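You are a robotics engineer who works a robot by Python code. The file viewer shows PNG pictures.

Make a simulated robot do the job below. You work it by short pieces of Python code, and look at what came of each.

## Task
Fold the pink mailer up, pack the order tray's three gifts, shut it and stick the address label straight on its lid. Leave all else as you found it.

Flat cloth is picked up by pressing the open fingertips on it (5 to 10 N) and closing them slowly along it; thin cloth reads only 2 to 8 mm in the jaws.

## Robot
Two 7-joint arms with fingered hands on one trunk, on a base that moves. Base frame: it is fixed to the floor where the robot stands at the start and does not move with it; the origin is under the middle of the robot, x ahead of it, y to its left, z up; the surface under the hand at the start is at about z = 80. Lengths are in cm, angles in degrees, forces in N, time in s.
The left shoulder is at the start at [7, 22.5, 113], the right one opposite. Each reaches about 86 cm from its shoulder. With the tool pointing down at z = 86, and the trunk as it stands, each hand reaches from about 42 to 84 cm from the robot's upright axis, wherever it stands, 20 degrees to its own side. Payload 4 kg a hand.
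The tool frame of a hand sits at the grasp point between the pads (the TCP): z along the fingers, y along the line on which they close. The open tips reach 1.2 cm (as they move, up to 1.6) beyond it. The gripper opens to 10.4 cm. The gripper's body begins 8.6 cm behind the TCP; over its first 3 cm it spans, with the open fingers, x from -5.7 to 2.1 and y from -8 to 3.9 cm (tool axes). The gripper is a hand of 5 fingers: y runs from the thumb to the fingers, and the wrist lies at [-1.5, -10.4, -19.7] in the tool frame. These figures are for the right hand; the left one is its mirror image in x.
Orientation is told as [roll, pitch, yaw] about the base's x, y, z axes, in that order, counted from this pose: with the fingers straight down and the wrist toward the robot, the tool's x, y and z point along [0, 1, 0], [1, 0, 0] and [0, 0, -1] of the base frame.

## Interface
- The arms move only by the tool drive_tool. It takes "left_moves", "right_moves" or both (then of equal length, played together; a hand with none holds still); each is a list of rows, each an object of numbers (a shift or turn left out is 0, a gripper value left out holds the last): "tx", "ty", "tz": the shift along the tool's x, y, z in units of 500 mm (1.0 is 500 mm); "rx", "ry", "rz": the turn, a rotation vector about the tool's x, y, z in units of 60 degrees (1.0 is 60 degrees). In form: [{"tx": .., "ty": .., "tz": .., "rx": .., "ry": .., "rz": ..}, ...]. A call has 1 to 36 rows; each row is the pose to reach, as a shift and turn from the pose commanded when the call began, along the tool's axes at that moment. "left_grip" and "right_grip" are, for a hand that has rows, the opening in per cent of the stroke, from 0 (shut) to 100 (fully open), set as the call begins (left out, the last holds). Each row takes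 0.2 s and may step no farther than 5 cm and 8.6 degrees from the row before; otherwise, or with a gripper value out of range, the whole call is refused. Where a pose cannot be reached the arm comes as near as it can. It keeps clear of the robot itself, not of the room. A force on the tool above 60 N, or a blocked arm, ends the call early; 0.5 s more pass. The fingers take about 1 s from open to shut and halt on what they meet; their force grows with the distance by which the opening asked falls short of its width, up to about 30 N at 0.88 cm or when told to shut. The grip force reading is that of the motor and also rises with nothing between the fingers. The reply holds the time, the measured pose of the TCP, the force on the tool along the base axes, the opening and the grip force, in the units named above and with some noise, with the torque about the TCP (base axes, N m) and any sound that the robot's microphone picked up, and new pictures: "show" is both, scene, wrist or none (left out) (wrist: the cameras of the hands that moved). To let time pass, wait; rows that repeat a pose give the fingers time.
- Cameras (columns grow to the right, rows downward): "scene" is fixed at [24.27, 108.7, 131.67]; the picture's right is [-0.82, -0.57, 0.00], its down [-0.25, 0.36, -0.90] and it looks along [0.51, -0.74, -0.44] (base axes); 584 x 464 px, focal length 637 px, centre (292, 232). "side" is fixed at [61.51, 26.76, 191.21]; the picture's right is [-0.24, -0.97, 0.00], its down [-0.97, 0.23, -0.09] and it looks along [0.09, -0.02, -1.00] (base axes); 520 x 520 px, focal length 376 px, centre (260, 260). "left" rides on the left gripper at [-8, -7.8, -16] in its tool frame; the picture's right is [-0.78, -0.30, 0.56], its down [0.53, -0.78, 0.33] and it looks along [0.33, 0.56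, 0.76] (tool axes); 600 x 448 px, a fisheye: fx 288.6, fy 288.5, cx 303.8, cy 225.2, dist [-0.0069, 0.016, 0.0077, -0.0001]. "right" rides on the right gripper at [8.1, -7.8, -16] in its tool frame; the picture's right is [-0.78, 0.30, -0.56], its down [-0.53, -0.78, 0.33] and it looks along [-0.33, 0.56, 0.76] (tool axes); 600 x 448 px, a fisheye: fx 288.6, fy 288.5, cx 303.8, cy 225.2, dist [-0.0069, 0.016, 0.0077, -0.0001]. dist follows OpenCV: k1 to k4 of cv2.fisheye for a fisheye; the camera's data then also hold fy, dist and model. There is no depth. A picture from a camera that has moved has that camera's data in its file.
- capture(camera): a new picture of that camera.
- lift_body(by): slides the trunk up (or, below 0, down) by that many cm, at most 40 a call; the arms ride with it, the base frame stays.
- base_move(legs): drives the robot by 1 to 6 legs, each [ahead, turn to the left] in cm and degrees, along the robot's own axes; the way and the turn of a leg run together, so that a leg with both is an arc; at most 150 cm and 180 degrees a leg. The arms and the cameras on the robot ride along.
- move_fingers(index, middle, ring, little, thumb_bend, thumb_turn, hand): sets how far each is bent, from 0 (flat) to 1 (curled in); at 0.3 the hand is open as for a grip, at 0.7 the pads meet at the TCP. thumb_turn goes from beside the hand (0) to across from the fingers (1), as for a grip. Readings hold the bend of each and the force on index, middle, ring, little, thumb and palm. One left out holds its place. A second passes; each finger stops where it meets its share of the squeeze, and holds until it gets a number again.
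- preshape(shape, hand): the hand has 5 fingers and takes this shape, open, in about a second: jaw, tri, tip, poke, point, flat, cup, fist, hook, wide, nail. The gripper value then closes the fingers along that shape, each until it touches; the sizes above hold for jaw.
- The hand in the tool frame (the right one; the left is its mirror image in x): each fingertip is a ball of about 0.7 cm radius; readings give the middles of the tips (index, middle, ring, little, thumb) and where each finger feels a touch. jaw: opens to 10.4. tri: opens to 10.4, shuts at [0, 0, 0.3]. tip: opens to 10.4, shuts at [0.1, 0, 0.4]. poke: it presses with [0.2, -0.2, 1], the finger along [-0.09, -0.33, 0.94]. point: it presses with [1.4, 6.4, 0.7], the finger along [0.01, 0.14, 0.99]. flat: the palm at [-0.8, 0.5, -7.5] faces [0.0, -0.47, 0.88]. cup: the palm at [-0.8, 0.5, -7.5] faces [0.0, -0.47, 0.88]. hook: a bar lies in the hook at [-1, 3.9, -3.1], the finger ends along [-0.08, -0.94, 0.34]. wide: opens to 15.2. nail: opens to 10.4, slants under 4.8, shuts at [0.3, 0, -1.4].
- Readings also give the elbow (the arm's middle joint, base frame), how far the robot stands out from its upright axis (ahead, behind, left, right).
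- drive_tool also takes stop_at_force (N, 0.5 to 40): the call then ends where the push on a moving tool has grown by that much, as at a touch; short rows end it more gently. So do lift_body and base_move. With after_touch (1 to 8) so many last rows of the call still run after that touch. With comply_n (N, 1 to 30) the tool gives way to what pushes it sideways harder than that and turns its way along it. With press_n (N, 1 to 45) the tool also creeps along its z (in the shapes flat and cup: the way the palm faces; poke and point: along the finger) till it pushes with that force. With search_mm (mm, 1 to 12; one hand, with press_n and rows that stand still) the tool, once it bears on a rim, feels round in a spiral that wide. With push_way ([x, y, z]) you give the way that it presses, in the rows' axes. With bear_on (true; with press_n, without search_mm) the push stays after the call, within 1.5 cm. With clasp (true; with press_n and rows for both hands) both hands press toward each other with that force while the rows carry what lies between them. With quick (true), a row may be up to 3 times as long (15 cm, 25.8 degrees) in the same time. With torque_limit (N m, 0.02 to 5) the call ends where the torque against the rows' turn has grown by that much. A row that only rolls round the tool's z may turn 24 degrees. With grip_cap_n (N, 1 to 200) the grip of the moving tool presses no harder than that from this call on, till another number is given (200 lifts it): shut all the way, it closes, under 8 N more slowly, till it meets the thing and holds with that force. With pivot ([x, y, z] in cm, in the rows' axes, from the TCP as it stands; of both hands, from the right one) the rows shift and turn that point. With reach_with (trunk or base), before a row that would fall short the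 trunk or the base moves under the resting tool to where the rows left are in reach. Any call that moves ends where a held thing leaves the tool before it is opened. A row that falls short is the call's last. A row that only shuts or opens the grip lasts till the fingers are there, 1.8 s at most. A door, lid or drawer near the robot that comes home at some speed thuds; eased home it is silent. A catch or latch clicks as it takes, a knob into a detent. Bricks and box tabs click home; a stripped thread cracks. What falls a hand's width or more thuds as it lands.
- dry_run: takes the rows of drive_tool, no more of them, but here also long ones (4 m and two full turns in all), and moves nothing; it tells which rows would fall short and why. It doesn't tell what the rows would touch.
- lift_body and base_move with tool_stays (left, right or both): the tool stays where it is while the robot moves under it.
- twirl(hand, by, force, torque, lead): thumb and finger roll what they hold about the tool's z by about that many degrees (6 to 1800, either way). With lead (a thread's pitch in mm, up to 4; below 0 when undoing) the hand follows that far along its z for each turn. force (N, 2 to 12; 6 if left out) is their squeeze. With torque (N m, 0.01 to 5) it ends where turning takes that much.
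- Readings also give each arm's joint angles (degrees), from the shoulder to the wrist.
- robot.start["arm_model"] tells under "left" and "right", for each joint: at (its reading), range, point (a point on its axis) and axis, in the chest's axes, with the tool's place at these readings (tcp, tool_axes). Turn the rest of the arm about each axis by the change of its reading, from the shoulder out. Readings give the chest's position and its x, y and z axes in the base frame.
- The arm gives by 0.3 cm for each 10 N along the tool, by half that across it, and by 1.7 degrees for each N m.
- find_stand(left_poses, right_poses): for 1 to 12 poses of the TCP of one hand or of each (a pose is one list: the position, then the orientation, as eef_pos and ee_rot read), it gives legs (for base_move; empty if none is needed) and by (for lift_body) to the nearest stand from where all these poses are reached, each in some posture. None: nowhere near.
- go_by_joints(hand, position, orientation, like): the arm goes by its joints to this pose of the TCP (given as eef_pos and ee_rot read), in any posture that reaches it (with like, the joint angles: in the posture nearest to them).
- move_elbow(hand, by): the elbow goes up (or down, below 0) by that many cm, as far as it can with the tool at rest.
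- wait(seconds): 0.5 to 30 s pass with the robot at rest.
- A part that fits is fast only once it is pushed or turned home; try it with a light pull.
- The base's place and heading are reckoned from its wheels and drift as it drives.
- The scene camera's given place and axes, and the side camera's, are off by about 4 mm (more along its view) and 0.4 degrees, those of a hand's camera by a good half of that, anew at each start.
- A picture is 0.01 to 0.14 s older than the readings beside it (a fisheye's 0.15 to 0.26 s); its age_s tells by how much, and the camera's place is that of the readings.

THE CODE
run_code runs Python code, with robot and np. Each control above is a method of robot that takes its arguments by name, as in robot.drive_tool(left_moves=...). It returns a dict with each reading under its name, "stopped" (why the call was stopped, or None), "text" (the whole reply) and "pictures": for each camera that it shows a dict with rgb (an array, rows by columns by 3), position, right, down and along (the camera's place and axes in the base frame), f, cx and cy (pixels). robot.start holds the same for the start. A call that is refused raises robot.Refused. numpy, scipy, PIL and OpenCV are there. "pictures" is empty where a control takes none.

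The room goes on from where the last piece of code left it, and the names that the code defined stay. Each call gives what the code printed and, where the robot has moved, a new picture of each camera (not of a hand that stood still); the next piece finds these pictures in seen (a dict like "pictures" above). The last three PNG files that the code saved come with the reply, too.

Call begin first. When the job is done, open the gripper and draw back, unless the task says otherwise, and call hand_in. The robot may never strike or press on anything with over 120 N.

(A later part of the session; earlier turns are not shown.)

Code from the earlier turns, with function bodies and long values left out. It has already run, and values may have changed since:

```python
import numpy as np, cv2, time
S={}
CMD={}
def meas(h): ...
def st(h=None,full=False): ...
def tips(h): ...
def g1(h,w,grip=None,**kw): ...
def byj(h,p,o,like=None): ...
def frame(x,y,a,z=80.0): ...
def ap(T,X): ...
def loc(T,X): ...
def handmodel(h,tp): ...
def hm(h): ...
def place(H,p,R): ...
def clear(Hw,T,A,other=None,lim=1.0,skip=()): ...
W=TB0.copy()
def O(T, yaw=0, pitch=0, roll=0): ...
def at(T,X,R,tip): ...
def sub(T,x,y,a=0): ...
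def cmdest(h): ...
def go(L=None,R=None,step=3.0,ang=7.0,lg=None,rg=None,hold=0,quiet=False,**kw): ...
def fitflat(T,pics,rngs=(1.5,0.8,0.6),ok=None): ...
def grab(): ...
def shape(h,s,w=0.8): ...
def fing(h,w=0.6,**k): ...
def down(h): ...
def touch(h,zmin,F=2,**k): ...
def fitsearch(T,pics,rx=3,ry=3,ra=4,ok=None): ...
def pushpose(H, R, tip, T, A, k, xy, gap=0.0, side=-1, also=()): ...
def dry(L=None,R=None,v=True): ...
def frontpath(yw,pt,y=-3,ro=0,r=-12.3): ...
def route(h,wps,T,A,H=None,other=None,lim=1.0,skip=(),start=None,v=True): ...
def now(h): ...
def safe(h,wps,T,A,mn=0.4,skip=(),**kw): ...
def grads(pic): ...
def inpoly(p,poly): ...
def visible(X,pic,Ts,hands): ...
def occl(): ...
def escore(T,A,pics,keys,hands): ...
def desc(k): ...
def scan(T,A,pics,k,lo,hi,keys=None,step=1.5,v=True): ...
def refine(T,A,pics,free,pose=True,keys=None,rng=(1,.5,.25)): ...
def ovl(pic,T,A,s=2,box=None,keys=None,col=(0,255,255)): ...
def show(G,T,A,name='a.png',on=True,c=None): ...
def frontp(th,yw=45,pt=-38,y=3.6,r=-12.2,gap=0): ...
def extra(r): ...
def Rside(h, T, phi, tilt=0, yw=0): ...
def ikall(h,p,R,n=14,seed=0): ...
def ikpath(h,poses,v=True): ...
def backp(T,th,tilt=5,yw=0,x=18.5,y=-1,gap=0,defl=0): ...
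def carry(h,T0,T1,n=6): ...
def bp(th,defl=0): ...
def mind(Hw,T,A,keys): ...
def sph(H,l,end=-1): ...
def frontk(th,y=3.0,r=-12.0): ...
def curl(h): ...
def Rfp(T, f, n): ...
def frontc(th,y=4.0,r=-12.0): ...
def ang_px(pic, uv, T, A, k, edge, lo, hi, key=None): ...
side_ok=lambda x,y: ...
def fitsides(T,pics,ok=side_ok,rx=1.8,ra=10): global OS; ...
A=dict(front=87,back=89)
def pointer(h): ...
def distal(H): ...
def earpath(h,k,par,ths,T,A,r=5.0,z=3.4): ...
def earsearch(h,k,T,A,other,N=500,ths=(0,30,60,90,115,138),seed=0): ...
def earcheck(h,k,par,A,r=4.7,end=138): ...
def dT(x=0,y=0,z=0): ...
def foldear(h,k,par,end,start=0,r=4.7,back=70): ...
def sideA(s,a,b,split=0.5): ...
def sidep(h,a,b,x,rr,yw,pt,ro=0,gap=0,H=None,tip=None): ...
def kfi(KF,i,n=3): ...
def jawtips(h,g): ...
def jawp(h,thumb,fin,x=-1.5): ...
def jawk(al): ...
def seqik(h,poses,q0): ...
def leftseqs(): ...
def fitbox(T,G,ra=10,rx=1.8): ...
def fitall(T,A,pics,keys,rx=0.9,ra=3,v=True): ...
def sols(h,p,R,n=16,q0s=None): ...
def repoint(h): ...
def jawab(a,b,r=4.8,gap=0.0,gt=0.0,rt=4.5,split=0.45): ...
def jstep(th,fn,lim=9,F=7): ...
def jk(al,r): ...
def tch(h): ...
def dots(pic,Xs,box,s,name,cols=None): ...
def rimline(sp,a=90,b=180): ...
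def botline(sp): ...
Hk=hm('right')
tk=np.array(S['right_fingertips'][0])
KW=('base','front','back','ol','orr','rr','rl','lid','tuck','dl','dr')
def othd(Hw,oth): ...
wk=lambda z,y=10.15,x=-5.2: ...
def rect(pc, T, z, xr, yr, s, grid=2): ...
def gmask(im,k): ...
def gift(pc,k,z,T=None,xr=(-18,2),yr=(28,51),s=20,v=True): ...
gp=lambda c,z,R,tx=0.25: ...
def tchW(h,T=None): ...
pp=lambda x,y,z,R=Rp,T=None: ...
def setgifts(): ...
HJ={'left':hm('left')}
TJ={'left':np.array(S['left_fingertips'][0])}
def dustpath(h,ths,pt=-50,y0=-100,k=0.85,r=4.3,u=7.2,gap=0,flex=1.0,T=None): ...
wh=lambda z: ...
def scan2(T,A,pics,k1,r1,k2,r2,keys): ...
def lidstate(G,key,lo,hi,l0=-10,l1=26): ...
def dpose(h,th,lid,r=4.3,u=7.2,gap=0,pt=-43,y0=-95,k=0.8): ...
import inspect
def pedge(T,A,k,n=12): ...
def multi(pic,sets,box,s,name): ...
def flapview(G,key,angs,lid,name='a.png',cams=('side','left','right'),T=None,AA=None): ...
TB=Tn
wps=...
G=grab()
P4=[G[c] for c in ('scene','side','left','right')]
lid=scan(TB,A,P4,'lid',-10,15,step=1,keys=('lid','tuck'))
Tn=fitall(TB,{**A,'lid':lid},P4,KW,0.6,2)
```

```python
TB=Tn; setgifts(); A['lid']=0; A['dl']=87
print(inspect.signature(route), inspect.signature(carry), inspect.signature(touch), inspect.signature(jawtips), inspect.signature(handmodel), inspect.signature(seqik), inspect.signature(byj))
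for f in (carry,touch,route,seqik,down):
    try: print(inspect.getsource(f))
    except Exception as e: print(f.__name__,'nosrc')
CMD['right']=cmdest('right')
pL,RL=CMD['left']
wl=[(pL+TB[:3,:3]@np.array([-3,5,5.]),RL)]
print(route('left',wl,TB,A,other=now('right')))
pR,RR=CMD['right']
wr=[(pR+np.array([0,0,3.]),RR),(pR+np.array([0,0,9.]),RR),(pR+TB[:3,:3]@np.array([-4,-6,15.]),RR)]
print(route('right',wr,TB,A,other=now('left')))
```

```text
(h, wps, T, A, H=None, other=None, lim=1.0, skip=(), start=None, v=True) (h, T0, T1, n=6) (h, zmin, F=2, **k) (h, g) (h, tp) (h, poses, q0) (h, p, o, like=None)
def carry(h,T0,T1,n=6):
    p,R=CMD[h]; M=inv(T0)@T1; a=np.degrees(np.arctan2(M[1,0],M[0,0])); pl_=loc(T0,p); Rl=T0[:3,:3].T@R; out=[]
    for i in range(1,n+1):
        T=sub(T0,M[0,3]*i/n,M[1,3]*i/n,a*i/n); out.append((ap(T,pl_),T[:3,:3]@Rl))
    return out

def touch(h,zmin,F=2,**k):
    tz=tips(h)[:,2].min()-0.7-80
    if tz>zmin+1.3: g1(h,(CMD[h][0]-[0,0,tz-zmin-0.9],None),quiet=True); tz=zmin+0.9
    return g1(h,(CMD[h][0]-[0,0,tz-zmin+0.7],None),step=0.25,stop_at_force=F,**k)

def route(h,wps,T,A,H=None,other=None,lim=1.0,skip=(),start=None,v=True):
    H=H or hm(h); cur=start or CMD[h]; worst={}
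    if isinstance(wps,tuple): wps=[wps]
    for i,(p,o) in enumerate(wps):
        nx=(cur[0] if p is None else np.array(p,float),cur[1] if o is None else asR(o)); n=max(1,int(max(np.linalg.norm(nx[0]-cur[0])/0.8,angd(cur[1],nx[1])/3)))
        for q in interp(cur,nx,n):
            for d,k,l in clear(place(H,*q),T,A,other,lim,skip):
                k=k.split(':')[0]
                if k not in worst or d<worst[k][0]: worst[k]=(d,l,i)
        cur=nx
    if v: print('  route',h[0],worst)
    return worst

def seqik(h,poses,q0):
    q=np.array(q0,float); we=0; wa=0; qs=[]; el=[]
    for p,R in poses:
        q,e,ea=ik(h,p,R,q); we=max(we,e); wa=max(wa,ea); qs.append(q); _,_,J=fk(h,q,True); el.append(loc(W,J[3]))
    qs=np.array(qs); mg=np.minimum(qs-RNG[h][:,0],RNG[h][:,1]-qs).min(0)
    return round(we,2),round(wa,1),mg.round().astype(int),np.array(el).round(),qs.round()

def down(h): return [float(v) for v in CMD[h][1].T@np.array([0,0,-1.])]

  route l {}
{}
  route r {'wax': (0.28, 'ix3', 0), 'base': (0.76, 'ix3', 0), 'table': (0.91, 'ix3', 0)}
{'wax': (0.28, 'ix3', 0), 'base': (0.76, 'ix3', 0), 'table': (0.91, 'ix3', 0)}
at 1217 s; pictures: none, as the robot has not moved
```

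```python
g1('left',wl,step=2.5)
g1('right',wr[0],step=1.0); g1('right',wr[1:],step=2.0)
print(clear(now('right'),TB,A,other=now('left'),lim=5))
Hj=handmodel('right',jawtips('right',35))
for x in (-2,0,2):
  for pt in (0,-10):
    R=O(TB,90,pt,0); p=ap(TB,[x,-10.45,5.3])
    print(x,pt,clear(place(Hj,p,R),TB,A,lim=2))
```

```text
L p [61.27 26.29 99.39] rpy [  0.  -43.  -30.7] F [-0.2 -0.6  0.3] w 0.0 ff [0.0, 0.0, 0.0, 0.0, 0.0, 0.1] j [ 20  66 -29 123  55 -17  12]
   !! off right 0.62 0.6
R p [65.29 10.47 83.19] rpy [  0.1 -10.9  50.2] F [ 0.3 -0.2  0.6] w 0.02 ff [0.0, 0.0, 0.0, 0.1, 0.0, 0.0] j [ 37  18 -50  99  32 -61  12]
R p [63.22  3.81 95.75] rpy [ -0.2 -11.6  50.2] F [0.6 0.4 0. ] w 0.02 ff [0.0, 0.0, 0.0, 0.1, 0.0, 0.1] j [ 44  27 -40 117  44 -78  16]
[]
-2 0 [(1.42, 'orr', 'th3'), (1.48, 'ir', 'ix3'), (1.51, 'ir', 'mi3'), (1.55, 'ir', 'li3'), (1.58, 'ir', 'ri3'), (1.62, 'rr', 'li3'), (1.67, 'efr', 'th3'), (1.83, 'efr', 'ix3'), (1.86, 'efr', 'mi3'), (1.86, 'rr', 'th3'), (1.91, 'ebr', 'li3'), (1.93, 'ebr', 'ri3')]
-2 -10 [(1.27, 'ir', 'li3'), (1.28, 'rr', 'li3'), (1.33, 'orr', 'th3'), (1.51, 'ir', 'ix3'), (1.54, 'ir', 'ri3'), (1.55, 'ir', 'mi3'), (1.58, 'efr', 'th3'), (1.7, 'ebr', 'li3'), (1.86, 'efr', 'ix3'), (1.87, 'orr', 'li3'), (1.89, 'ebr', 'ri3'), (1.9, 'efr', 'mi3'), (1.92, 'rr', 'ri3'), (1.93, 'ir', 'th3'), (1.93, 'rr', 'ix3')]
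0 0 [(1.42, 'orr', 'th3'), (1.48, 'ir', 'ix3'), (1.51, 'ir', 'mi3'), (1.55, 'ir', 'li3'), (1.58, 'ir', 'ri3'), (1.61, 'lid', 'palm'), (1.62, 'rr', 'li3'), (1.63, 'dr', 'palm'), (1.78, 'ebr', 'th3'), (1.78, 'efr', 'th3'), (1.83, 'efr', 'ix3'), (1.84, 'lid', 'li1'), (1.86, 'ebr', 'mi3'), (1.86, 'rr', 'th3'), (1.9, 'ebr', 'li3'), (1.93, 'ebr', 'ri3'), (1.96, 'back', 'li3')]
0 -10 [(1.27, 'ir', 'li3'), (1.28, 'rr', 'li3'), (1.33, 'orr', 'th3'), (1.51, 'ir', 'ix3'), (1.54, 'ir', 'ri3'), (1.55, 'ir', 'mi3'), (1.61, 'dr', 'palm'), (1.63, 'ebr', 'li3'), (1.68, 'ebr', 'th3'), (1.68, 'efr', 'th3'), (1.85, 'dr', 'li1'), (1.86, 'lid', 'li1'), (1.87, 'efr', 'ix3'), (1.87, 'orr', 'li3'), (1.88, 'lid', 'palm'), (1.89, 'ebr', 'ri3'), (1.9, 'ebr', 'mi3'), (1.92, 'rr', 'ri3'), (1.93, 'ir', 'th3'), (1.93, 'rr', 'ix3'), (1.99, 'back', 'li3')]
2 0 [(-0.39, 'lid', 'palm'), (-0.34, 'dr', 'palm'), (-0.16, 'lid', 'li1'), (-0.04, 'back', 'li3'), (0.38, 'dr', 'li1'), (1.42, 'orr', 'th3'), (1.48, 'back', 'ri2'), (1.48, 'ir', 'ix3'), (1.48, 'lid', 'ri2'), (1.51, 'ir', 'mi3'), (1.55, 'ir', 'li3'), (1.58, 'ir', 'ri3'), (1.62, 'rr', 'li3'), (1.67, 'ebr', 'th3'), (1.68, 'dr', 'wrist'), (1.83, 'ebr', 'ix3'), (1.86, 'ebr', 'mi3'), (1.86, 'rr', 'th3'), (1.9, 'ebr', 'li3'), (1.93, 'ebr', 'ri3')]
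2 -10 [(-0.38, 'dr', 'palm'), (-0.15, 'dr', 'li1'), (-0.14, 'lid', 'li1'), (-0.01, 'back', 'li3'), (0.27, 'lid', 'palm'), (1.27, 'ir', 'li3'), (1.28, 'rr', 'li3'), (1.33, 'orr', 'th3'), (1.51, 'back', 'ri3'), (1.51, 'ir', 'ix3'), (1.51, 'lid', 'ri2'), (1.54, 'ir', 'ri3'), (1.55, 'ir', 'mi3'), (1.56, 'dr', 'ri1'), (1.58, 'ebr', 'th3'), (1.63, 'ebr', 'li3'), (1.86, 'ebr', 'ix3'), (1.87, 'orr', 'li3'), (1.89, 'ebr', 'ri3'), (1.9, 'ebr', 'mi3'), (1.92, 'rr', 'ri3'), (1.93, 'ir', 'th3'), (1.93, 'rr', 'ix3')]
at 1222 s; pictures: scene, right, left, side
```

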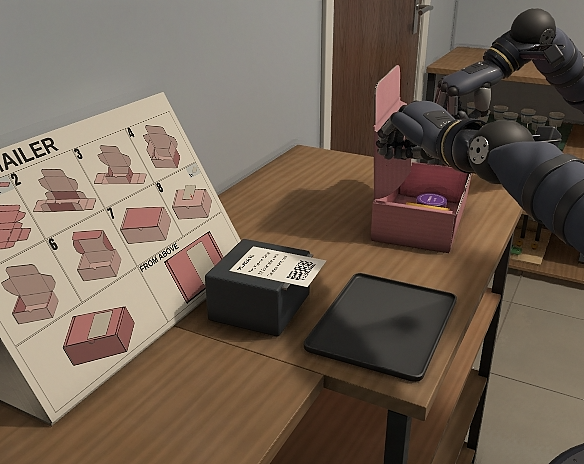

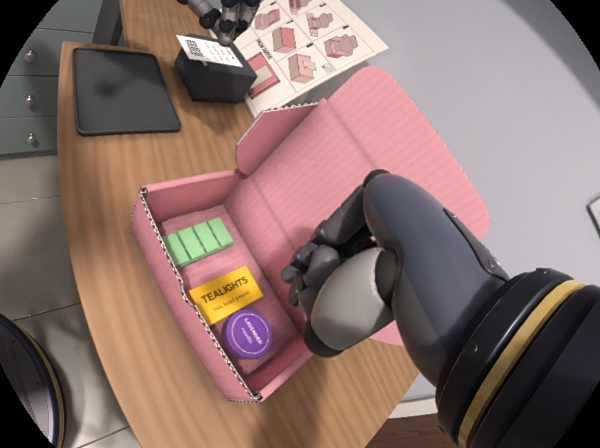

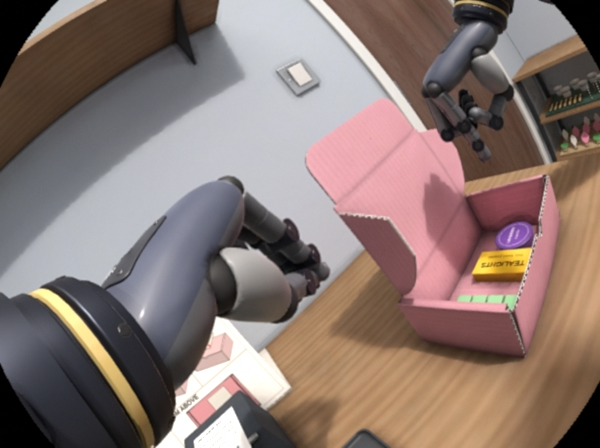

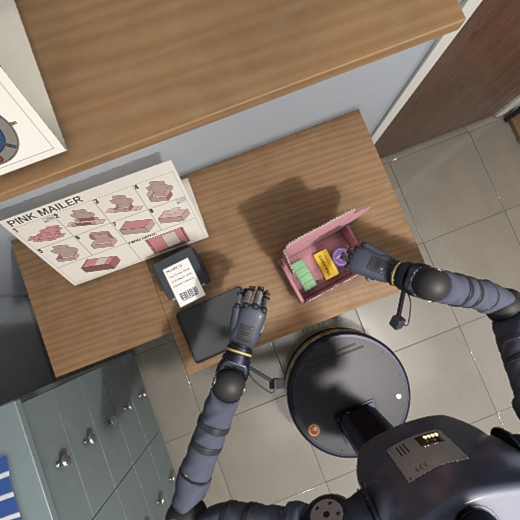

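```python
def mirror(H):
    H0=H[0].copy(); H0[:,0]*=-1; return (H0,)+tuple(H[1:])
HJ['right']=mirror(HJ['left']); TJ['right']=np.array(TJ['left'])*[-1,1,1]
print(TJ, len(HJ['left']), HJ['left'][0].shape)
qR=np.array(S['right']['joints']) if 'right' in S and isinstance(S['right'],dict) and 'joints' in S['right'] else None
print([k for k in S.keys()])
```

```text
{'left': array([-0.66,  0.43,  0.46]), 'right': array([0.66, 0.43, 0.46])} 2 (144, 4)
['stopped', 'text', 'time_s', 'left_eef_pos', 'left_ee_rot', 'left_force', 'left_torque', 'left_gripper_width', 'left_grasp_force', 'left_shape', 'left_bend', 'left_finger forces', 'left_fingertips', 'left_joint angles', 'left_elbow', 'right_eef_pos', 'right_ee_rot', 'right_force', 'right_torque', 'right_gripper_width', 'right_grasp_force', 'right_shape', 'right_bend', 'right_finger forces', 'right_fingertips', 'right_joint angles', 'right_elbow', 'trunk travel left (down, up)', 'robot x, y, heading', 'stands out', 'chest position', 'chest axes', 'arm_model', "left joints allow a turn about the tool's z of", 'left_mean force', 'right_mean force', "right joints allow a turn about the tool's z of", 'right_touch', 'stopped in row 14 (right hand)', 'left_touch', 'stopped in row 9 (left hand)', 'stopped in row 5 (left hand)', 'stopped in row 7 (left hand)', 'stopped in row 7 (right hand)', 'stopped in row 6 (left hand)', 'left_still pressing with', 'stopped in row 4 (left hand)', 'stopped in row 3 (left hand)', 'stopped in row 6 (right hand)', 'right_still pressing with', 'stopped in row 4 (right hand)', 'right hand out of reach, approached as far as the arm can', 'stopped in row 5 (right hand)', 'stopped in row 8 (right hand)', 'stopped in row 11 (left hand)', 'stopped in row 10 (left hand)', 'stopped in row 12 (left hand)', 'stopped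 in row 12 (right hand)']
at 1222 s; pictures: none, as the robot has not moved
```

```python
def Q(h): return np.array(S[h+'_joint angles'],float)
def dposeT(T,h,th,lid,yaw,r=4.3,u=7.2,gap=0,pt=-43):
    key='dl' if h=='left' else 'dr'; sg=1 if h=='left' else -1
    AA={**A,key:th,'lid':lid}; R=O(T,sg*yaw,pt,0)
    return pushpose(HJ[h],R,TJ[h],T,AA,key,(13.8+u,sg*(9.75+r)),gap)
SEQ=[(0,0,-95),(15,7,-95),(35,13,-95),(50,15,-91),(62,12,-81),(72,10,-73),(82,7,-65),(95,4,-57),(108,2,-52),(119,1,-48),(130,1,-42)]
HkL=mirror(Hk); tkL=np.array(tk)*[-1,1,1]
for x,y,a in [(-2.9,4.3,6.7),(-3,4,-3),(-3,4,-10),(-3,4,-17),(-2,5,-12),(-1,6,-15)]:
    T=sub(W,x,y,a)
    ps=[dposeT(T,'right',*s) for s in SEQ]
    r=seqik('right',ps,Q('right'))
    print((x,y,a),r[:3],'j6',r[4][:,5],'j4',r[4][:,3])
T=sub(W,-3,4,-12)
for yaw in (-35,-20,-5,10):
    for pt in (-11,0):
        R=O(T,yaw,pt,0); w=at(T,(0.0,2.55,0.9),R,tkL)
        print(yaw,pt,[c for c in clear(place(HkL,*w),T,{**A,'dr':130},lim=2.5,skip=('table','base','wax','tea','tin'))][:4],seqik('left',[w],Q('left'))[:3])
```

```text
(-2.9, 4.3, 6.7) (np.float64(2.27), np.float64(3.4), array([ 86,  26, 138,   5,  71,   5,  67])) j6 [-106. -108. -110. -106.  -97.  -90.  -84.  -77.  -73.  -69.  -66.] j4 [  7.   7.  23.  43.  61.  73.  83.  91.  96.  99. 104.]
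(-3, 4, -3) (np.float64(0.0), np.float64(0.0), array([ 79,  22, 140,  31,  70,  12,  83])) j6 [-103. -103. -102.  -98.  -90.  -83.  -77.  -71.  -68.  -65.  -62.] j4 [ 33.  47.  56.  66.  79.  89.  97. 104. 107. 110. 113.]
(-3, 4, -10) (np.float64(0.0), np.float64(0.0), array([ 75,  20, 141,  26,  68,  19,  94])) j6 [-96. -96. -95. -91. -82. -76. -70. -65. -63. -61. -58.] j4 [ 55.  64.  71.  79.  90.  99. 106. 111. 114. 116. 118.]
(-3, 4, -17) (np.float64(0.0), np.float64(0.0), array([ 71,  15, 141,  21,  68,  25, 101])) j6 [-90. -89. -88. -84. -76. -70. -65. -62. -60. -58. -56.] j4 [ 71.  78.  84.  91. 101. 108. 114. 119. 121. 122. 123.]
(-2, 5, -12) (np.float64(0.0), np.float64(0.0), array([ 75,  18, 142,  26,  69,  21,  95])) j6 [-94. -93. -92. -88. -79. -73. -67. -63. -61. -59. -57.] j4 [ 57.  66.  73.  81.  92. 100. 106. 112. 114. 116. 118.]
(-1, 6, -15) (np.float64(0.0), np.float64(0.0), array([ 75,  15, 144,  26,  70,  25,  98])) j6 [-90. -89. -88. -84. -76. -69. -64. -61. -59. -57. -55.] j4 [ 62.  70.  76.  84.  94. 102. 108. 113. 115. 116. 118.]
-35 -11 [(1.38, 'front', 'th1'), (1.79, 'dl', 'palm'), (2.29, 'il', 'li3'), (2.29, 'rl', 'li3')] (np.float64(0.0), np.float64(0.0), array([106,  51,  92,  46, 121,  63, 165]))
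-35 0 [(1.68, 'dl', 'palm'), (1.92, 'back', 'li1'), (1.98, 'lid', 'li1'), (2.22, 'front', 'th1')] (np.float64(0.0), np.float64(0.0), array([113,  47,  89,  51, 118,  51, 164]))
-20 -11 [(0.73, 'front', 'th1'), (2.1, 'dl', 'palm'), (2.28, 'dl', 'li1'), (2.32, 'il', 'li3')] (np.float64(0.0), np.float64(0.0), array([100,  47,  96,  42, 141,  55, 147]))
-20 0 [(1.68, 'front', 'th1'), (2.03, 'dl', 'palm')] (np.float64(0.0), np.float64(0.0), array([109,  45,  91,  48, 132,  45, 147]))
-5 -11 [(0.43, 'front', 'th1'), (2.32, 'il', 'li1'), (2.32, 'rl', 'li1')] (np.float64(0.0), np.float64(0.0), array([ 96,  40,  98,  40, 157,  45, 134]))
-5 0 [(1.44, 'front', 'th1'), (1.95, 'dl', 'palm'), (2.05, 'dl', 'li1'), (2.38, 'il', 'li1')] (np.float64(0.0), np.float64(0.0), array([106,  40,  93,  46, 144,  37, 133]))
10 -11 [(0.49, 'front', 'th1'), (2.19, 'il', 'li1'), (2.19, 'rl', 'li1')] (np.float64(0.0), np.float64(0.0), array([ 94,  34,  98,  42, 157,  35, 123]))
10 0 [(1.49, 'front', 'th1'), (1.96, 'il', 'li1'), (1.96, 'rl', 'li1'), (2.29, 'dl', 'li1')] (np.float64(0.0), np.float64(0.0), array([104,  35,  95,  47, 155,  28, 121]))
at 1222 s; pictures: none, as the robot has not moved
```

```python
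shape('right','jaw')
g1('right',(None,None),grip=35,hold=2)
R=O(TB,90,-8,0)
wps=[(ap(TB,[-2,-10.45,13]),R),(ap(TB,[-1.5,-10.45,8.8]),R)]
safe('right',wps,TB,A,step=2.5,ang=6)
G=grab(); P4=[G[c] for c in ('scene','side','left','right')]
Tn=fitall(TB,A,[G['right']],KW,0.8,2); 
print(loc(Tn,tips('right')).round(2))
show(G,Tn,A,'a.png')
```

```text
R p [63.22  3.83 95.74] rpy [ -0.2 -11.6  50.2] F [ 0.7 -0.5  0.5] w 3.52 ff [0.1, 0.1, 0.0, 0.0, 0.0, 0.0] j [ 44  27 -40 117  44 -78  15]
  route r {}
R p [66.81 -3.33 88.74] rpy [  0.1  -8.2 104.5] F [ 0.4 -0.2 -0.5] w 3.5 ff [0.1, 0.1, 0.0, 0.0, 0.0, 0.1] j [ 51  28 -40  79  91 -87 -63]
  fitall W [-3.26  4.47] 7.48 score 291 -> 397
[[ -1.95  -8.38   8.74]
 [ -0.16  -8.37   8.68]
 [  1.36  -8.38   9.17]
 [  3.03  -8.3   10.35]
 [ -1.42 -13.4    8.08]]
at 1229 s; pictures: scene, right, side, a.png
```

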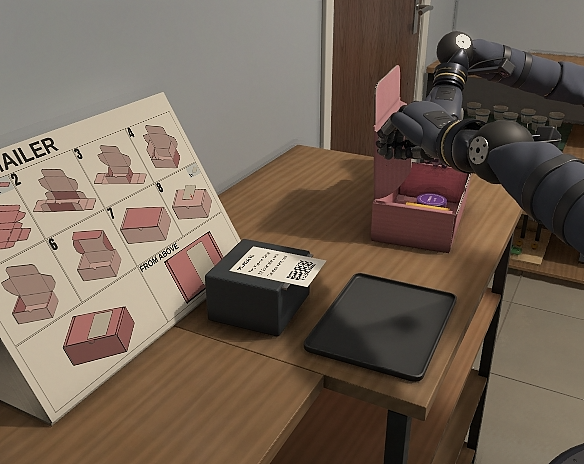

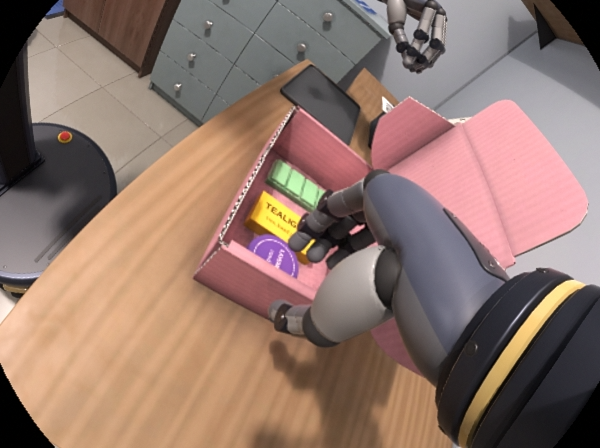

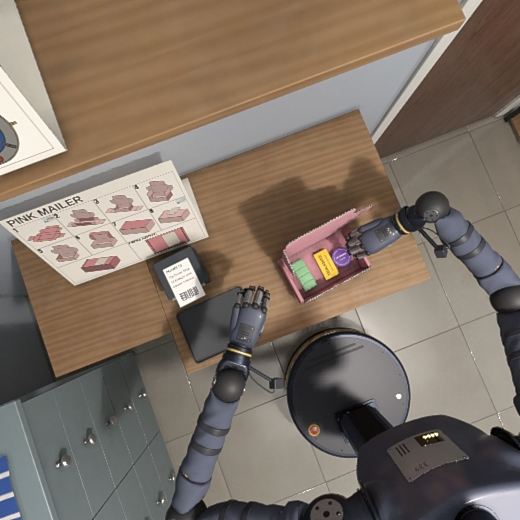

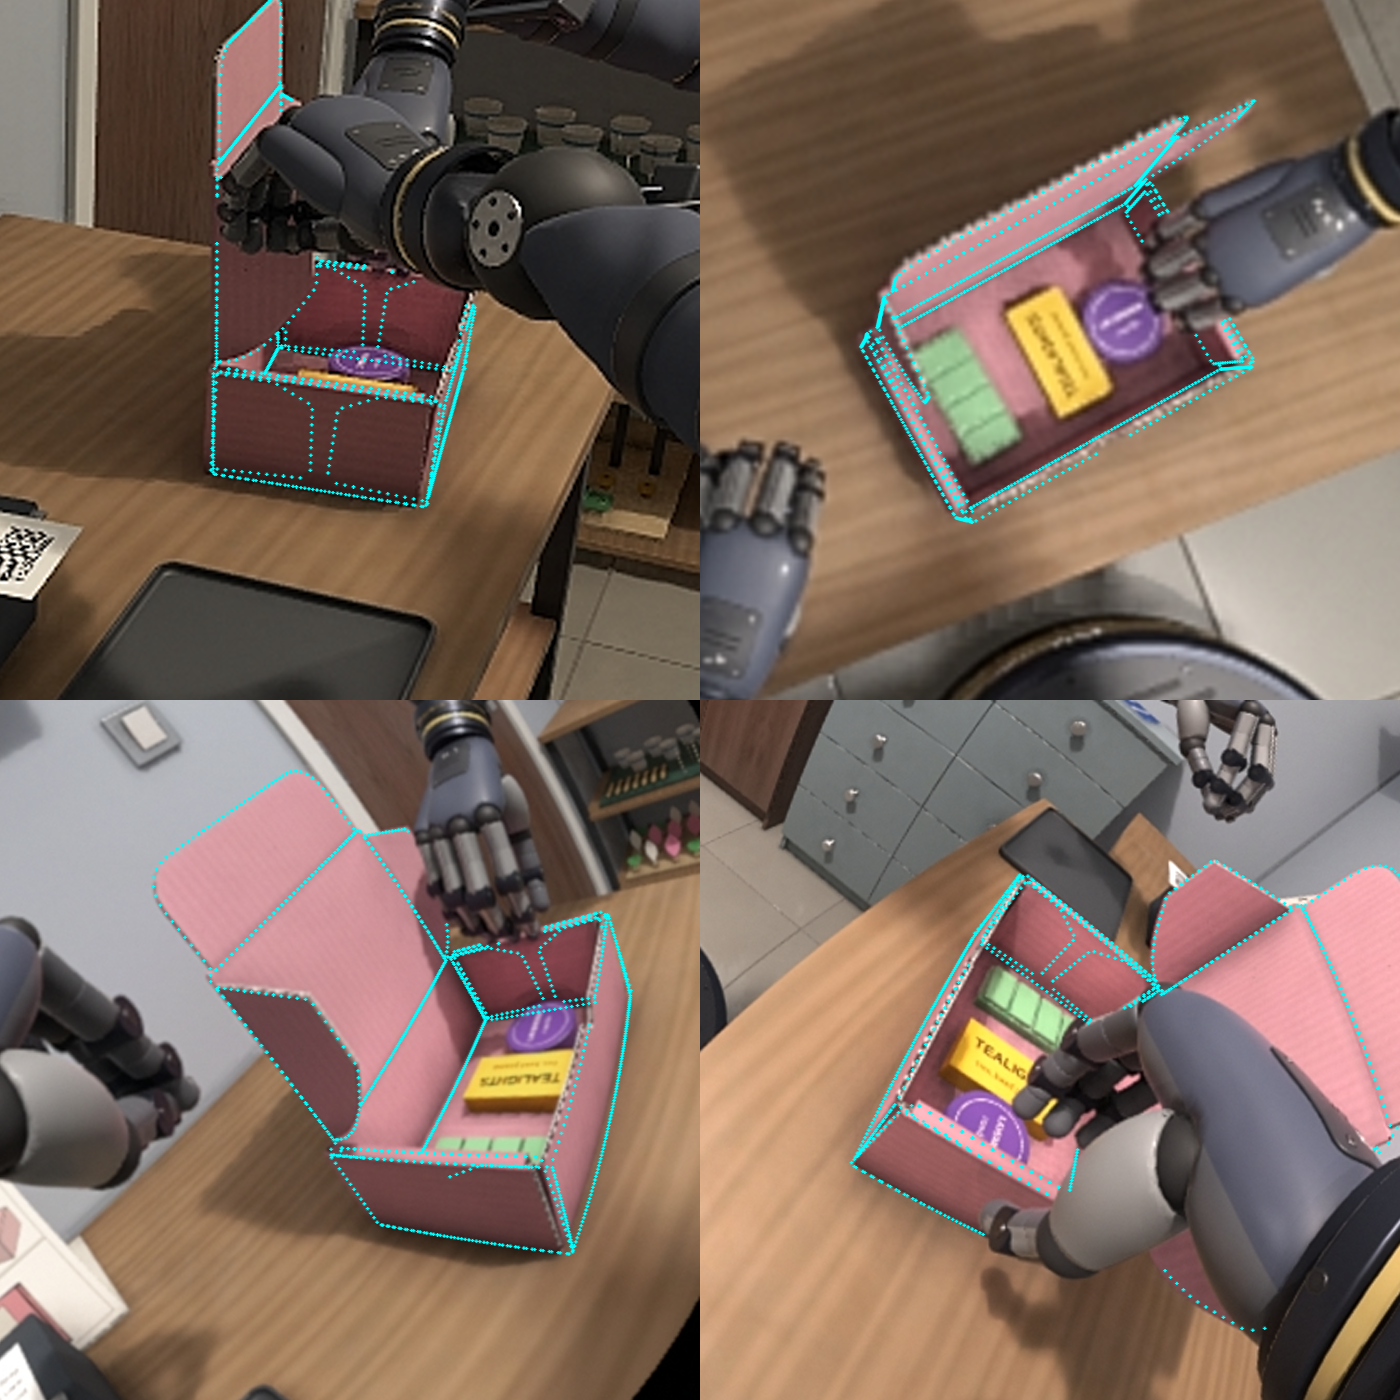

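```python
TB=Tn; setgifts()
R=O(TB,90,-8,0)
w=(ap(TB,[-1.2,-10.45,5.5]),R)
print(clear(place(hm('right'),*w),TB,A,lim=1.5))
g1('right',[(ap(TB,[-1.2,-10.45,8.8]),R),w],step=0.8,stop_at_force=4)
g1('right',(None,None),grip=0,hold=4,grip_cap_n=16)
G=grab(); Tn=fitall(TB,A,[G['right'],G['side'],G['scene']],KW,0.9,5)
```

```text
[(1.4, 'orr', 'th3'), (1.44, 'ir', 'ix3'), (1.48, 'ir', 'mi3'), (1.48, 'ir', 'ri3')]
R p [66.86 -2.85 85.4 ] rpy [  0.2  -8.3 105. ] F [-1.  -0.8 -0.6] w 3.5 ff [0.0, 0.0, 0.1, 0.0, 0.0, 0.1] j [ 48  27 -41  76  90 -85 -67]
R p [66.85 -2.81 85.44] rpy [  0.   -8.1 105.3] F [-0.8 -0.1 -0.1] w 0.24 ff [10.2, 2.9, 2.1, 1.2, 16.5, 0.1] j [ 49  27 -41  76  90 -85 -67]
  fitall W [-2.78  4.47] 5.97 score 675 -> 924
at 1233 s; pictures: scene, right, side
```

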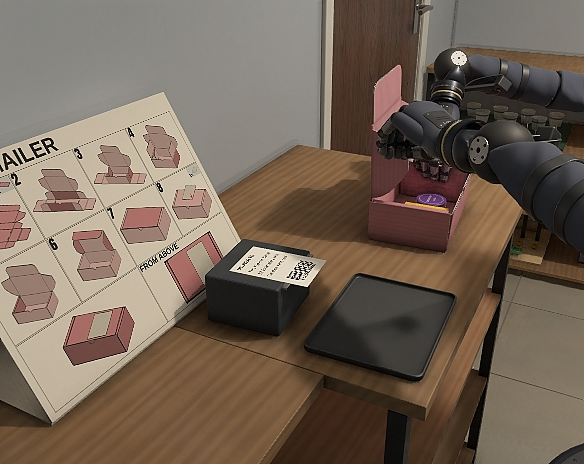

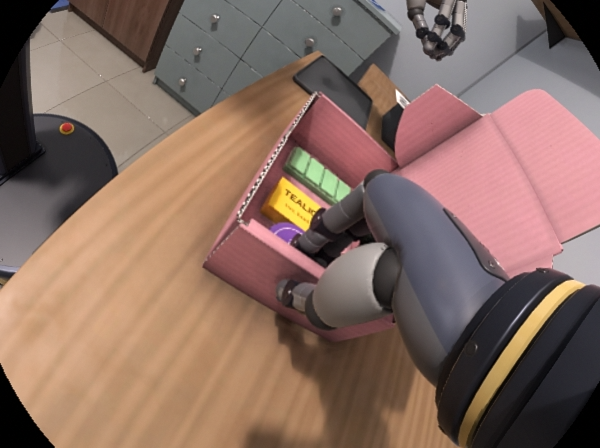

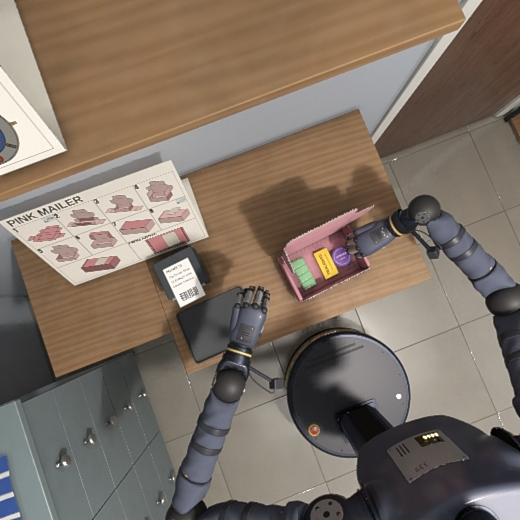

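```python
TB=Tn; T1=sub(W,-2,5,-12)
w=carry('right',TB,T1,n=12)
if dry(R=w):
    g1('right',w,step=0.6,ang=2,hold=2)
G=grab(); P4=[G[c] for c in ('scene','side','left','right')]
Tn=fitall(T1,A,P4,KW,1.2,5); show(G,Tn,A,'a.png')
```

```text
dry: every row is in reach
R p [64.39 -1.87 85.56] rpy [ 0.3 -7.9 87.6] F [0.3 0.9 0.5] w 0.2 ff [10.3, 2.7, 2.7, 1.3, 16.8, 0.0] j [ 41  33 -40  93  81 -73 -44]
  fitall W [-2.  5.] -12.0 score 1310 -> 1310
at 1236 s; pictures: scene, right, side, a.png
```

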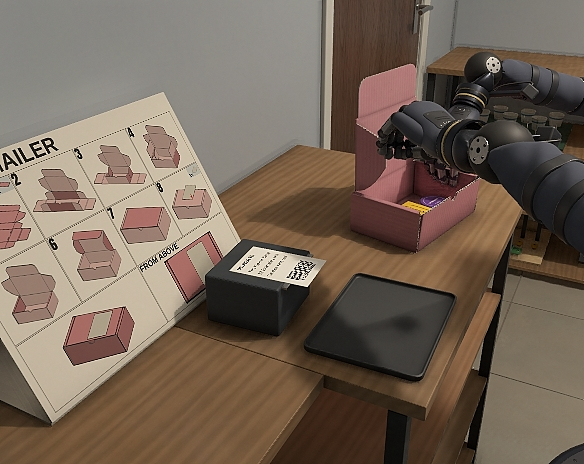

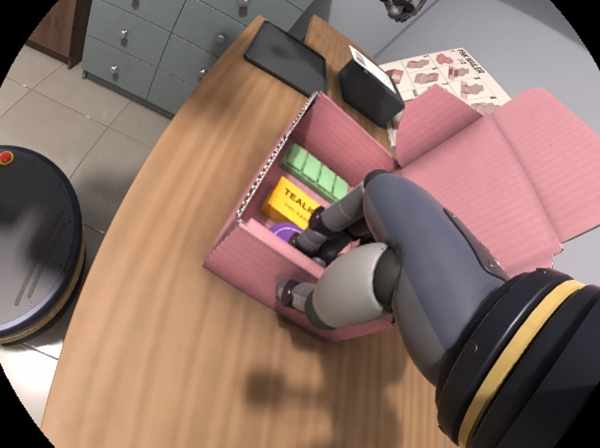

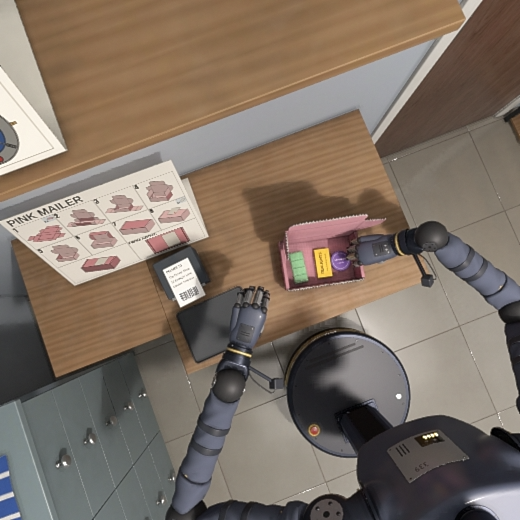

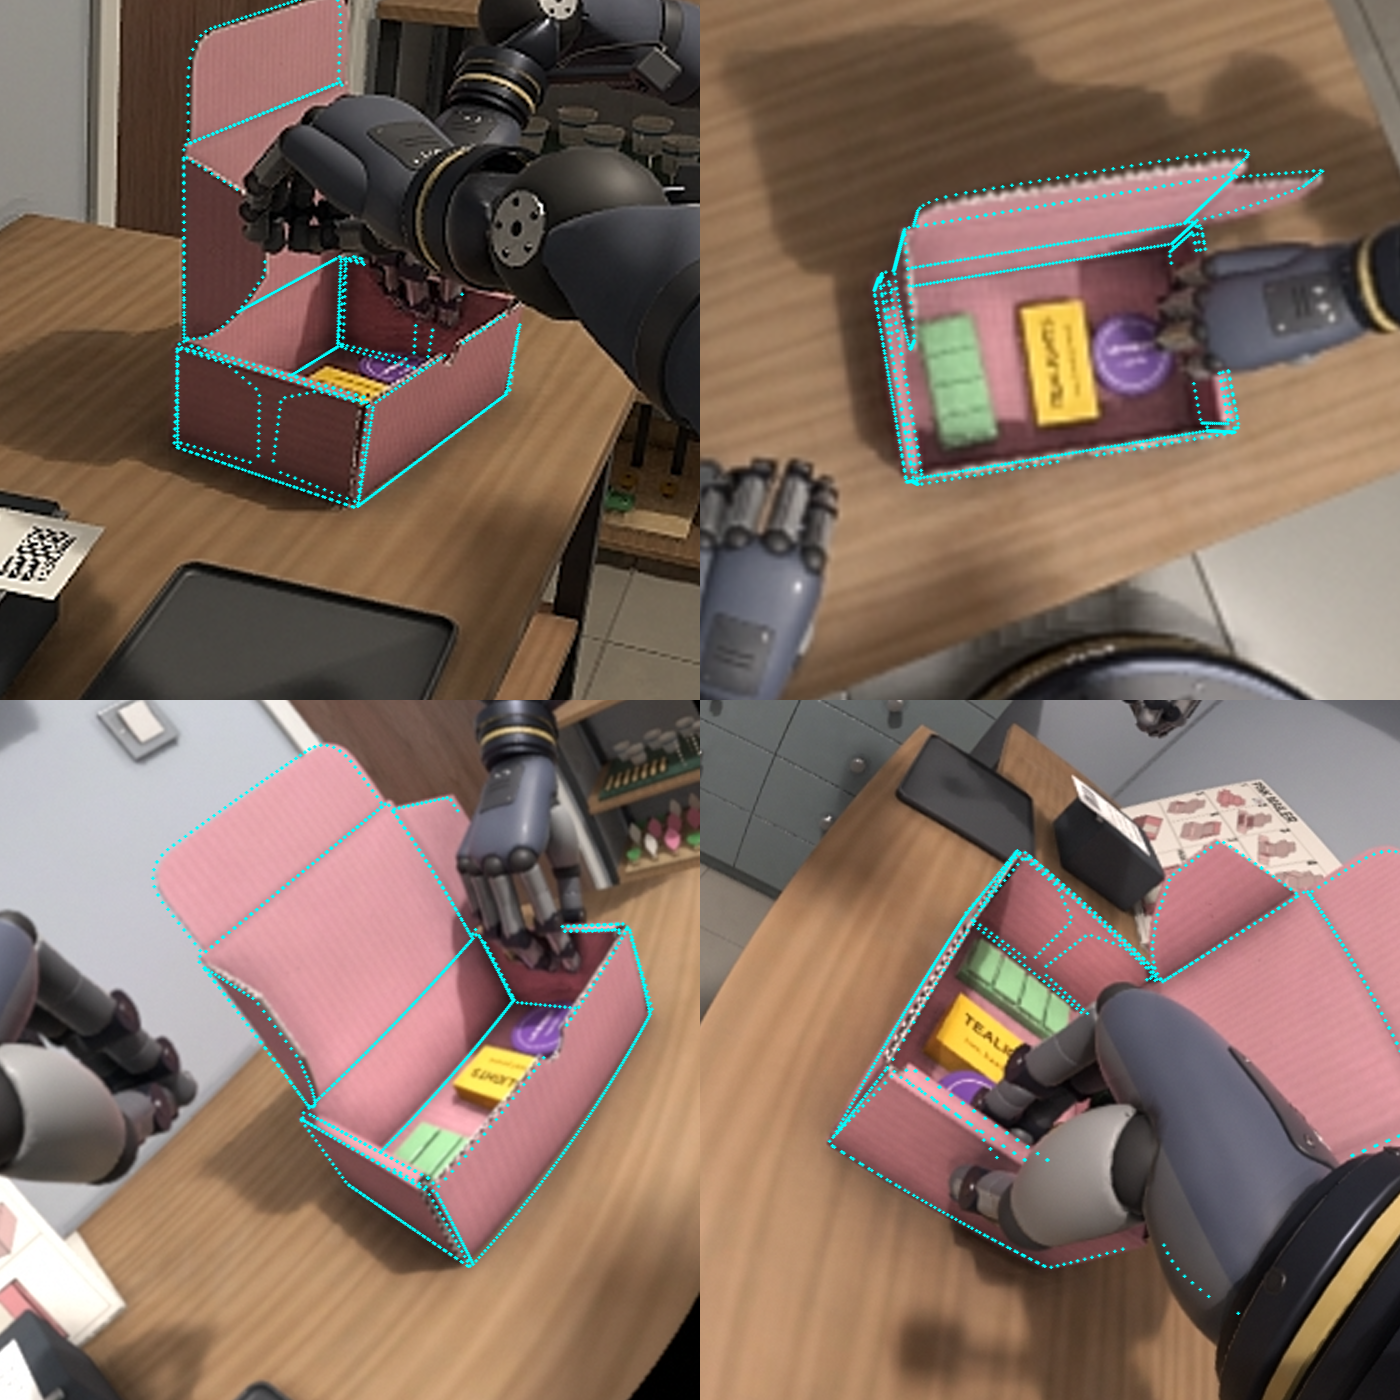

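```python
TB=Tn; setgifts()
g1('right',(None,None),grip=30,hold=3)
p,R=CMD['right']
g1('right',[(p+[0,0,4.5],R),(p+TB[:3,:3]@np.array([-1,-9,7.]),R)],step=1.5)
shape('left','poke')
HkL=hm('left'); print(tips('left').round(1), loc(frame(*CMD['left']) if False else TB,tips('left')).round(1))
tkL=CMD['left'][1].T@(tips('left')[0]-meas('left')[0]); print(tkL,tk)
Rh=O(TB,-32,-8,0)
wl=[at(TB,(-8,8,15),Rh,tkL),at(TB,(-2,2.55,11),Rh,tkL),at(TB,(0,2.55,5.5),Rh,tkL)]
safe('left',wl,TB,A,step=2.5,ang=6)
G=grab(); P4=[G[c] for c in ('scene','side','left','right')]
Tn=fitall(TB,A,[G['left']],KW,0.8,2)
im=rect(G['left'],Tn,1.5,(-7,7),(-11,11),40,True); print(type(im))
print(loc(Tn,tips('left')).round(2))
```

```text
R p [64.34 -1.92 85.52] rpy [ 0.3 -7.9 87.5] F [0.8 0.2 0.7] w 2.96 ff [0.0, 0.0, 0.0, 0.0, 0.0, 0.0] j [ 41  33 -40  94  81 -72 -44]
R p [ 62.54 -11.01  92.39] rpy [ 0.2 -8.  87.5] F [-0.3  0.  -0.4] w 2.96 ff [0.1, 0.0, 0.0, 0.0, 0.0, 0.0] j [ 40  46 -31 102  92 -80 -44]
[[ 61.5  26.1  99.2]
 [ 58.9  28.9 102.6]
 [ 58.9  30.7 103. ]
 [ 59.2  31.9 103.2]
 [ 58.5  27.3 102.3]] [[-6.3 17.4 19.2]
 [-9.1 20.1 22.6]
 [-9.2 21.9 23. ]
 [-9.  23.1 23.2]
 [-9.3 18.5 22.3]]
[-0.19  0.05  0.26] [0.19 0.13 0.27]
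  route l {}
L p [66.69 10.94 85.73] rpy [  0.1  -7.8 -36.5] F [ 0.3 -0.3  0.8] w 0.0 ff [0.1, 0.0, 0.0, 0.0, 0.1, 0.0] j [ 47  29 -55 100  45 -60  12]
  fitall W [-1.85  4.85] -13.8 score 344 -> 395
<class 'numpy.ndarray'>
[[-0.24  2.67  5.48]
 [-0.65  4.21 10.35]
 [-0.28  5.74 11.2 ]
 [ 0.17  6.91 11.58]
 [-1.23  2.73  9.84]]
at 1246 s; pictures: scene, right, left, side
```

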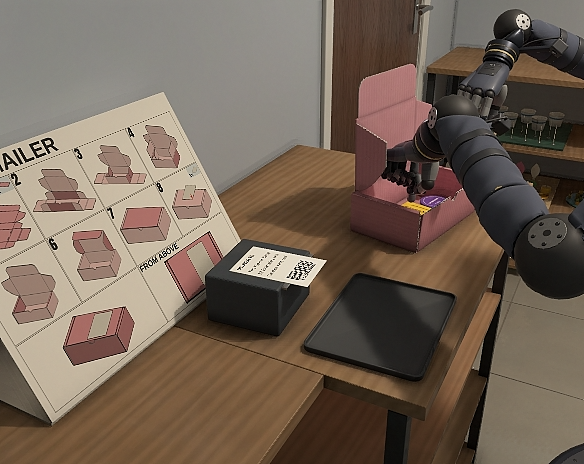

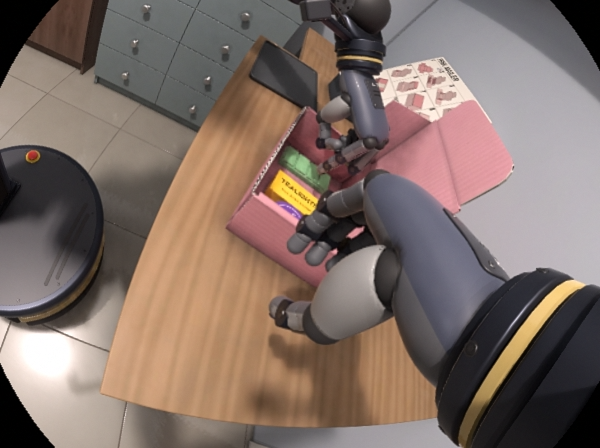

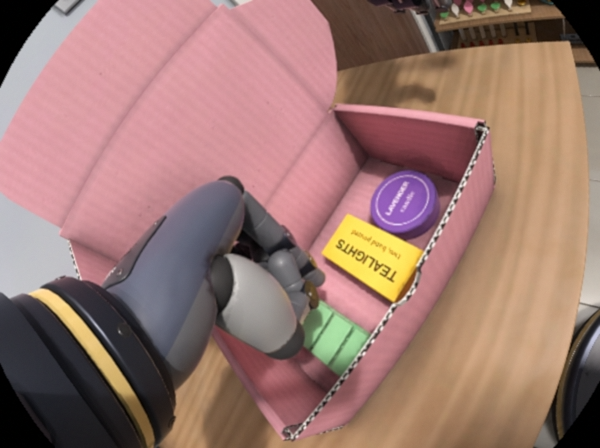

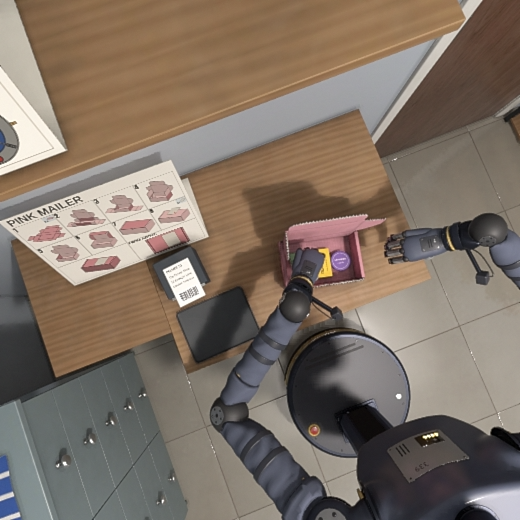

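```python
pt=lambda x,y,z: ap(Tn,[x,y,z])
multi(G['left'],[(np.array([pt(x,2.55,0.15) for x in np.arange(-4,5,1.)]),'cyan'),(np.array([pt(0,2.55,z) for z in np.arange(0.2,5.6,0.6)]),'red'),(tips('left')[:1],'lime')],(260,160,470,400),4.5,'a.png')
w=at(Tn,(0,2.5,0.9),O(Tn,-31,-8,0),tkL)
print(clear(place(HkL,*w),Tn,{**A,'dr':130},lim=2.2))
```

```text
[(0.05, 'base', 'ix3'), (0.2, 'table', 'ix3'), (0.2, 'tea', 'ix3'), (0.92, 'wax', 'ix3'), (1.47, 'front', 'th1'), (1.58, 'wax', 'th2'), (1.94, 'dl', 'palm'), (2.18, 'wax', 'mi2')]
at 1246 s; pictures: a.png
```

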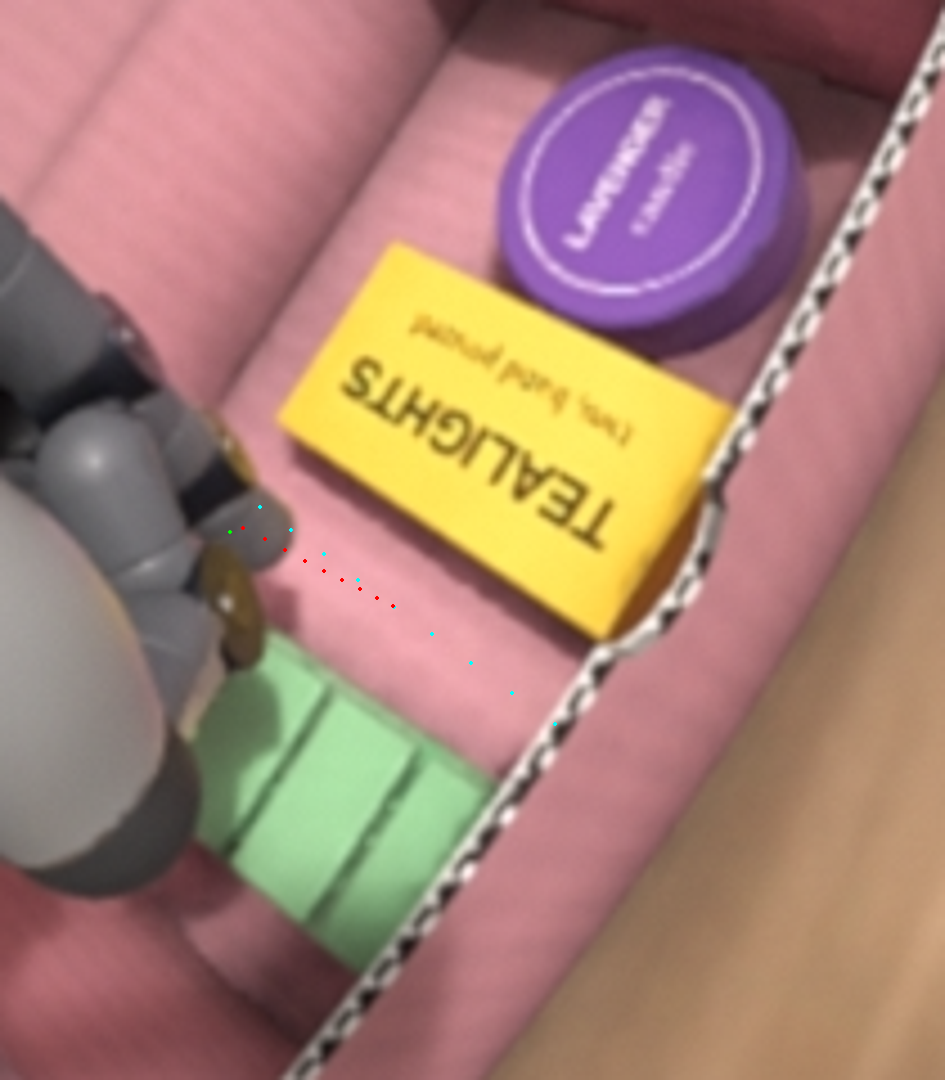

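```python
TB=Tn; setgifts()
Rh=O(TB,-31,-8,0)
g1('left',at(TB,(0,2.65,3.5),Rh,tkL),step=1.0,stop_at_force=3)
touch('left',0.15)
go(L=(None,None),hold=6,press_n=14,bear_on=True,push_way=down('left'))
print(loc(TB,tips('left'))[0].round(2))
g1('right',(None,None),grip=0,hold=3,grip_cap_n=200)
HJ['right']=hm('right'); print(CMD['right'][1].T@(tips('right')[0]-meas('right')[0]))
G=grab(); P4=[G[c] for c in ('scene','side','left','right')]
lid=scan(TB,A,P4,'lid',-10,15,step=1,keys=('lid','tuck')); A['lid']=lid
Tn=fitall(TB,A,P4,KW,0.6,2); Tr=fitall(TB,A,[G['right']],KW,0.8,2)
```

```text
L p [66.92 10.93 83.75] rpy [  0.  -8. -37.] F [0.9 0.  0.2] w 0.0 ff [0.0, 0.0, 0.0, 0.0, 0.0, 0.0] j [ 45  28 -56  98  45 -58  10]
   >> stopped in row 5 (left hand): the force on the tool changed by as much as was asked
L p [66.86 11.01 81.32] rpy [  0.   -7.9 -36.9] F [0.4 0.3 1.2] w 0.0 ff [0.5, 0.1, 0.0, 0.0, 0.0, 0.0] j [ 43  28 -56  95  44 -55   9]
L p [66.83 10.79 81.26] rpy [  0.   -8.6 -37. ] F [-0.4  0.5 14.8] w 0.0 ff [14.6, 0.0, 0.0, 0.0, 0.0, 0.1] j [ 43  28 -56  95  44 -54   9]
[-0.23  2.59  0.97]
R p [ 62.42 -10.83  92.37] rpy [ 0.  -7.9 87.4] F [-0.2  0.7  0.2] w 0.0 ff [0.0, 0.0, 0.0, 0.1, 0.0, 0.0] j [ 40  46 -31 102  92 -80 -44]
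[0.56 0.35 0.31]
  scan lid [(3.0, 203), (0.0, 188), (-2.0, 186)] med 122
  fitall W [-1.91  4.95] -12.75 score 1043 -> 1077
  fitall W [-2.  5.] -13.05 score 248 -> 276
at 1254 s; pictures: scene, right, left, side
```

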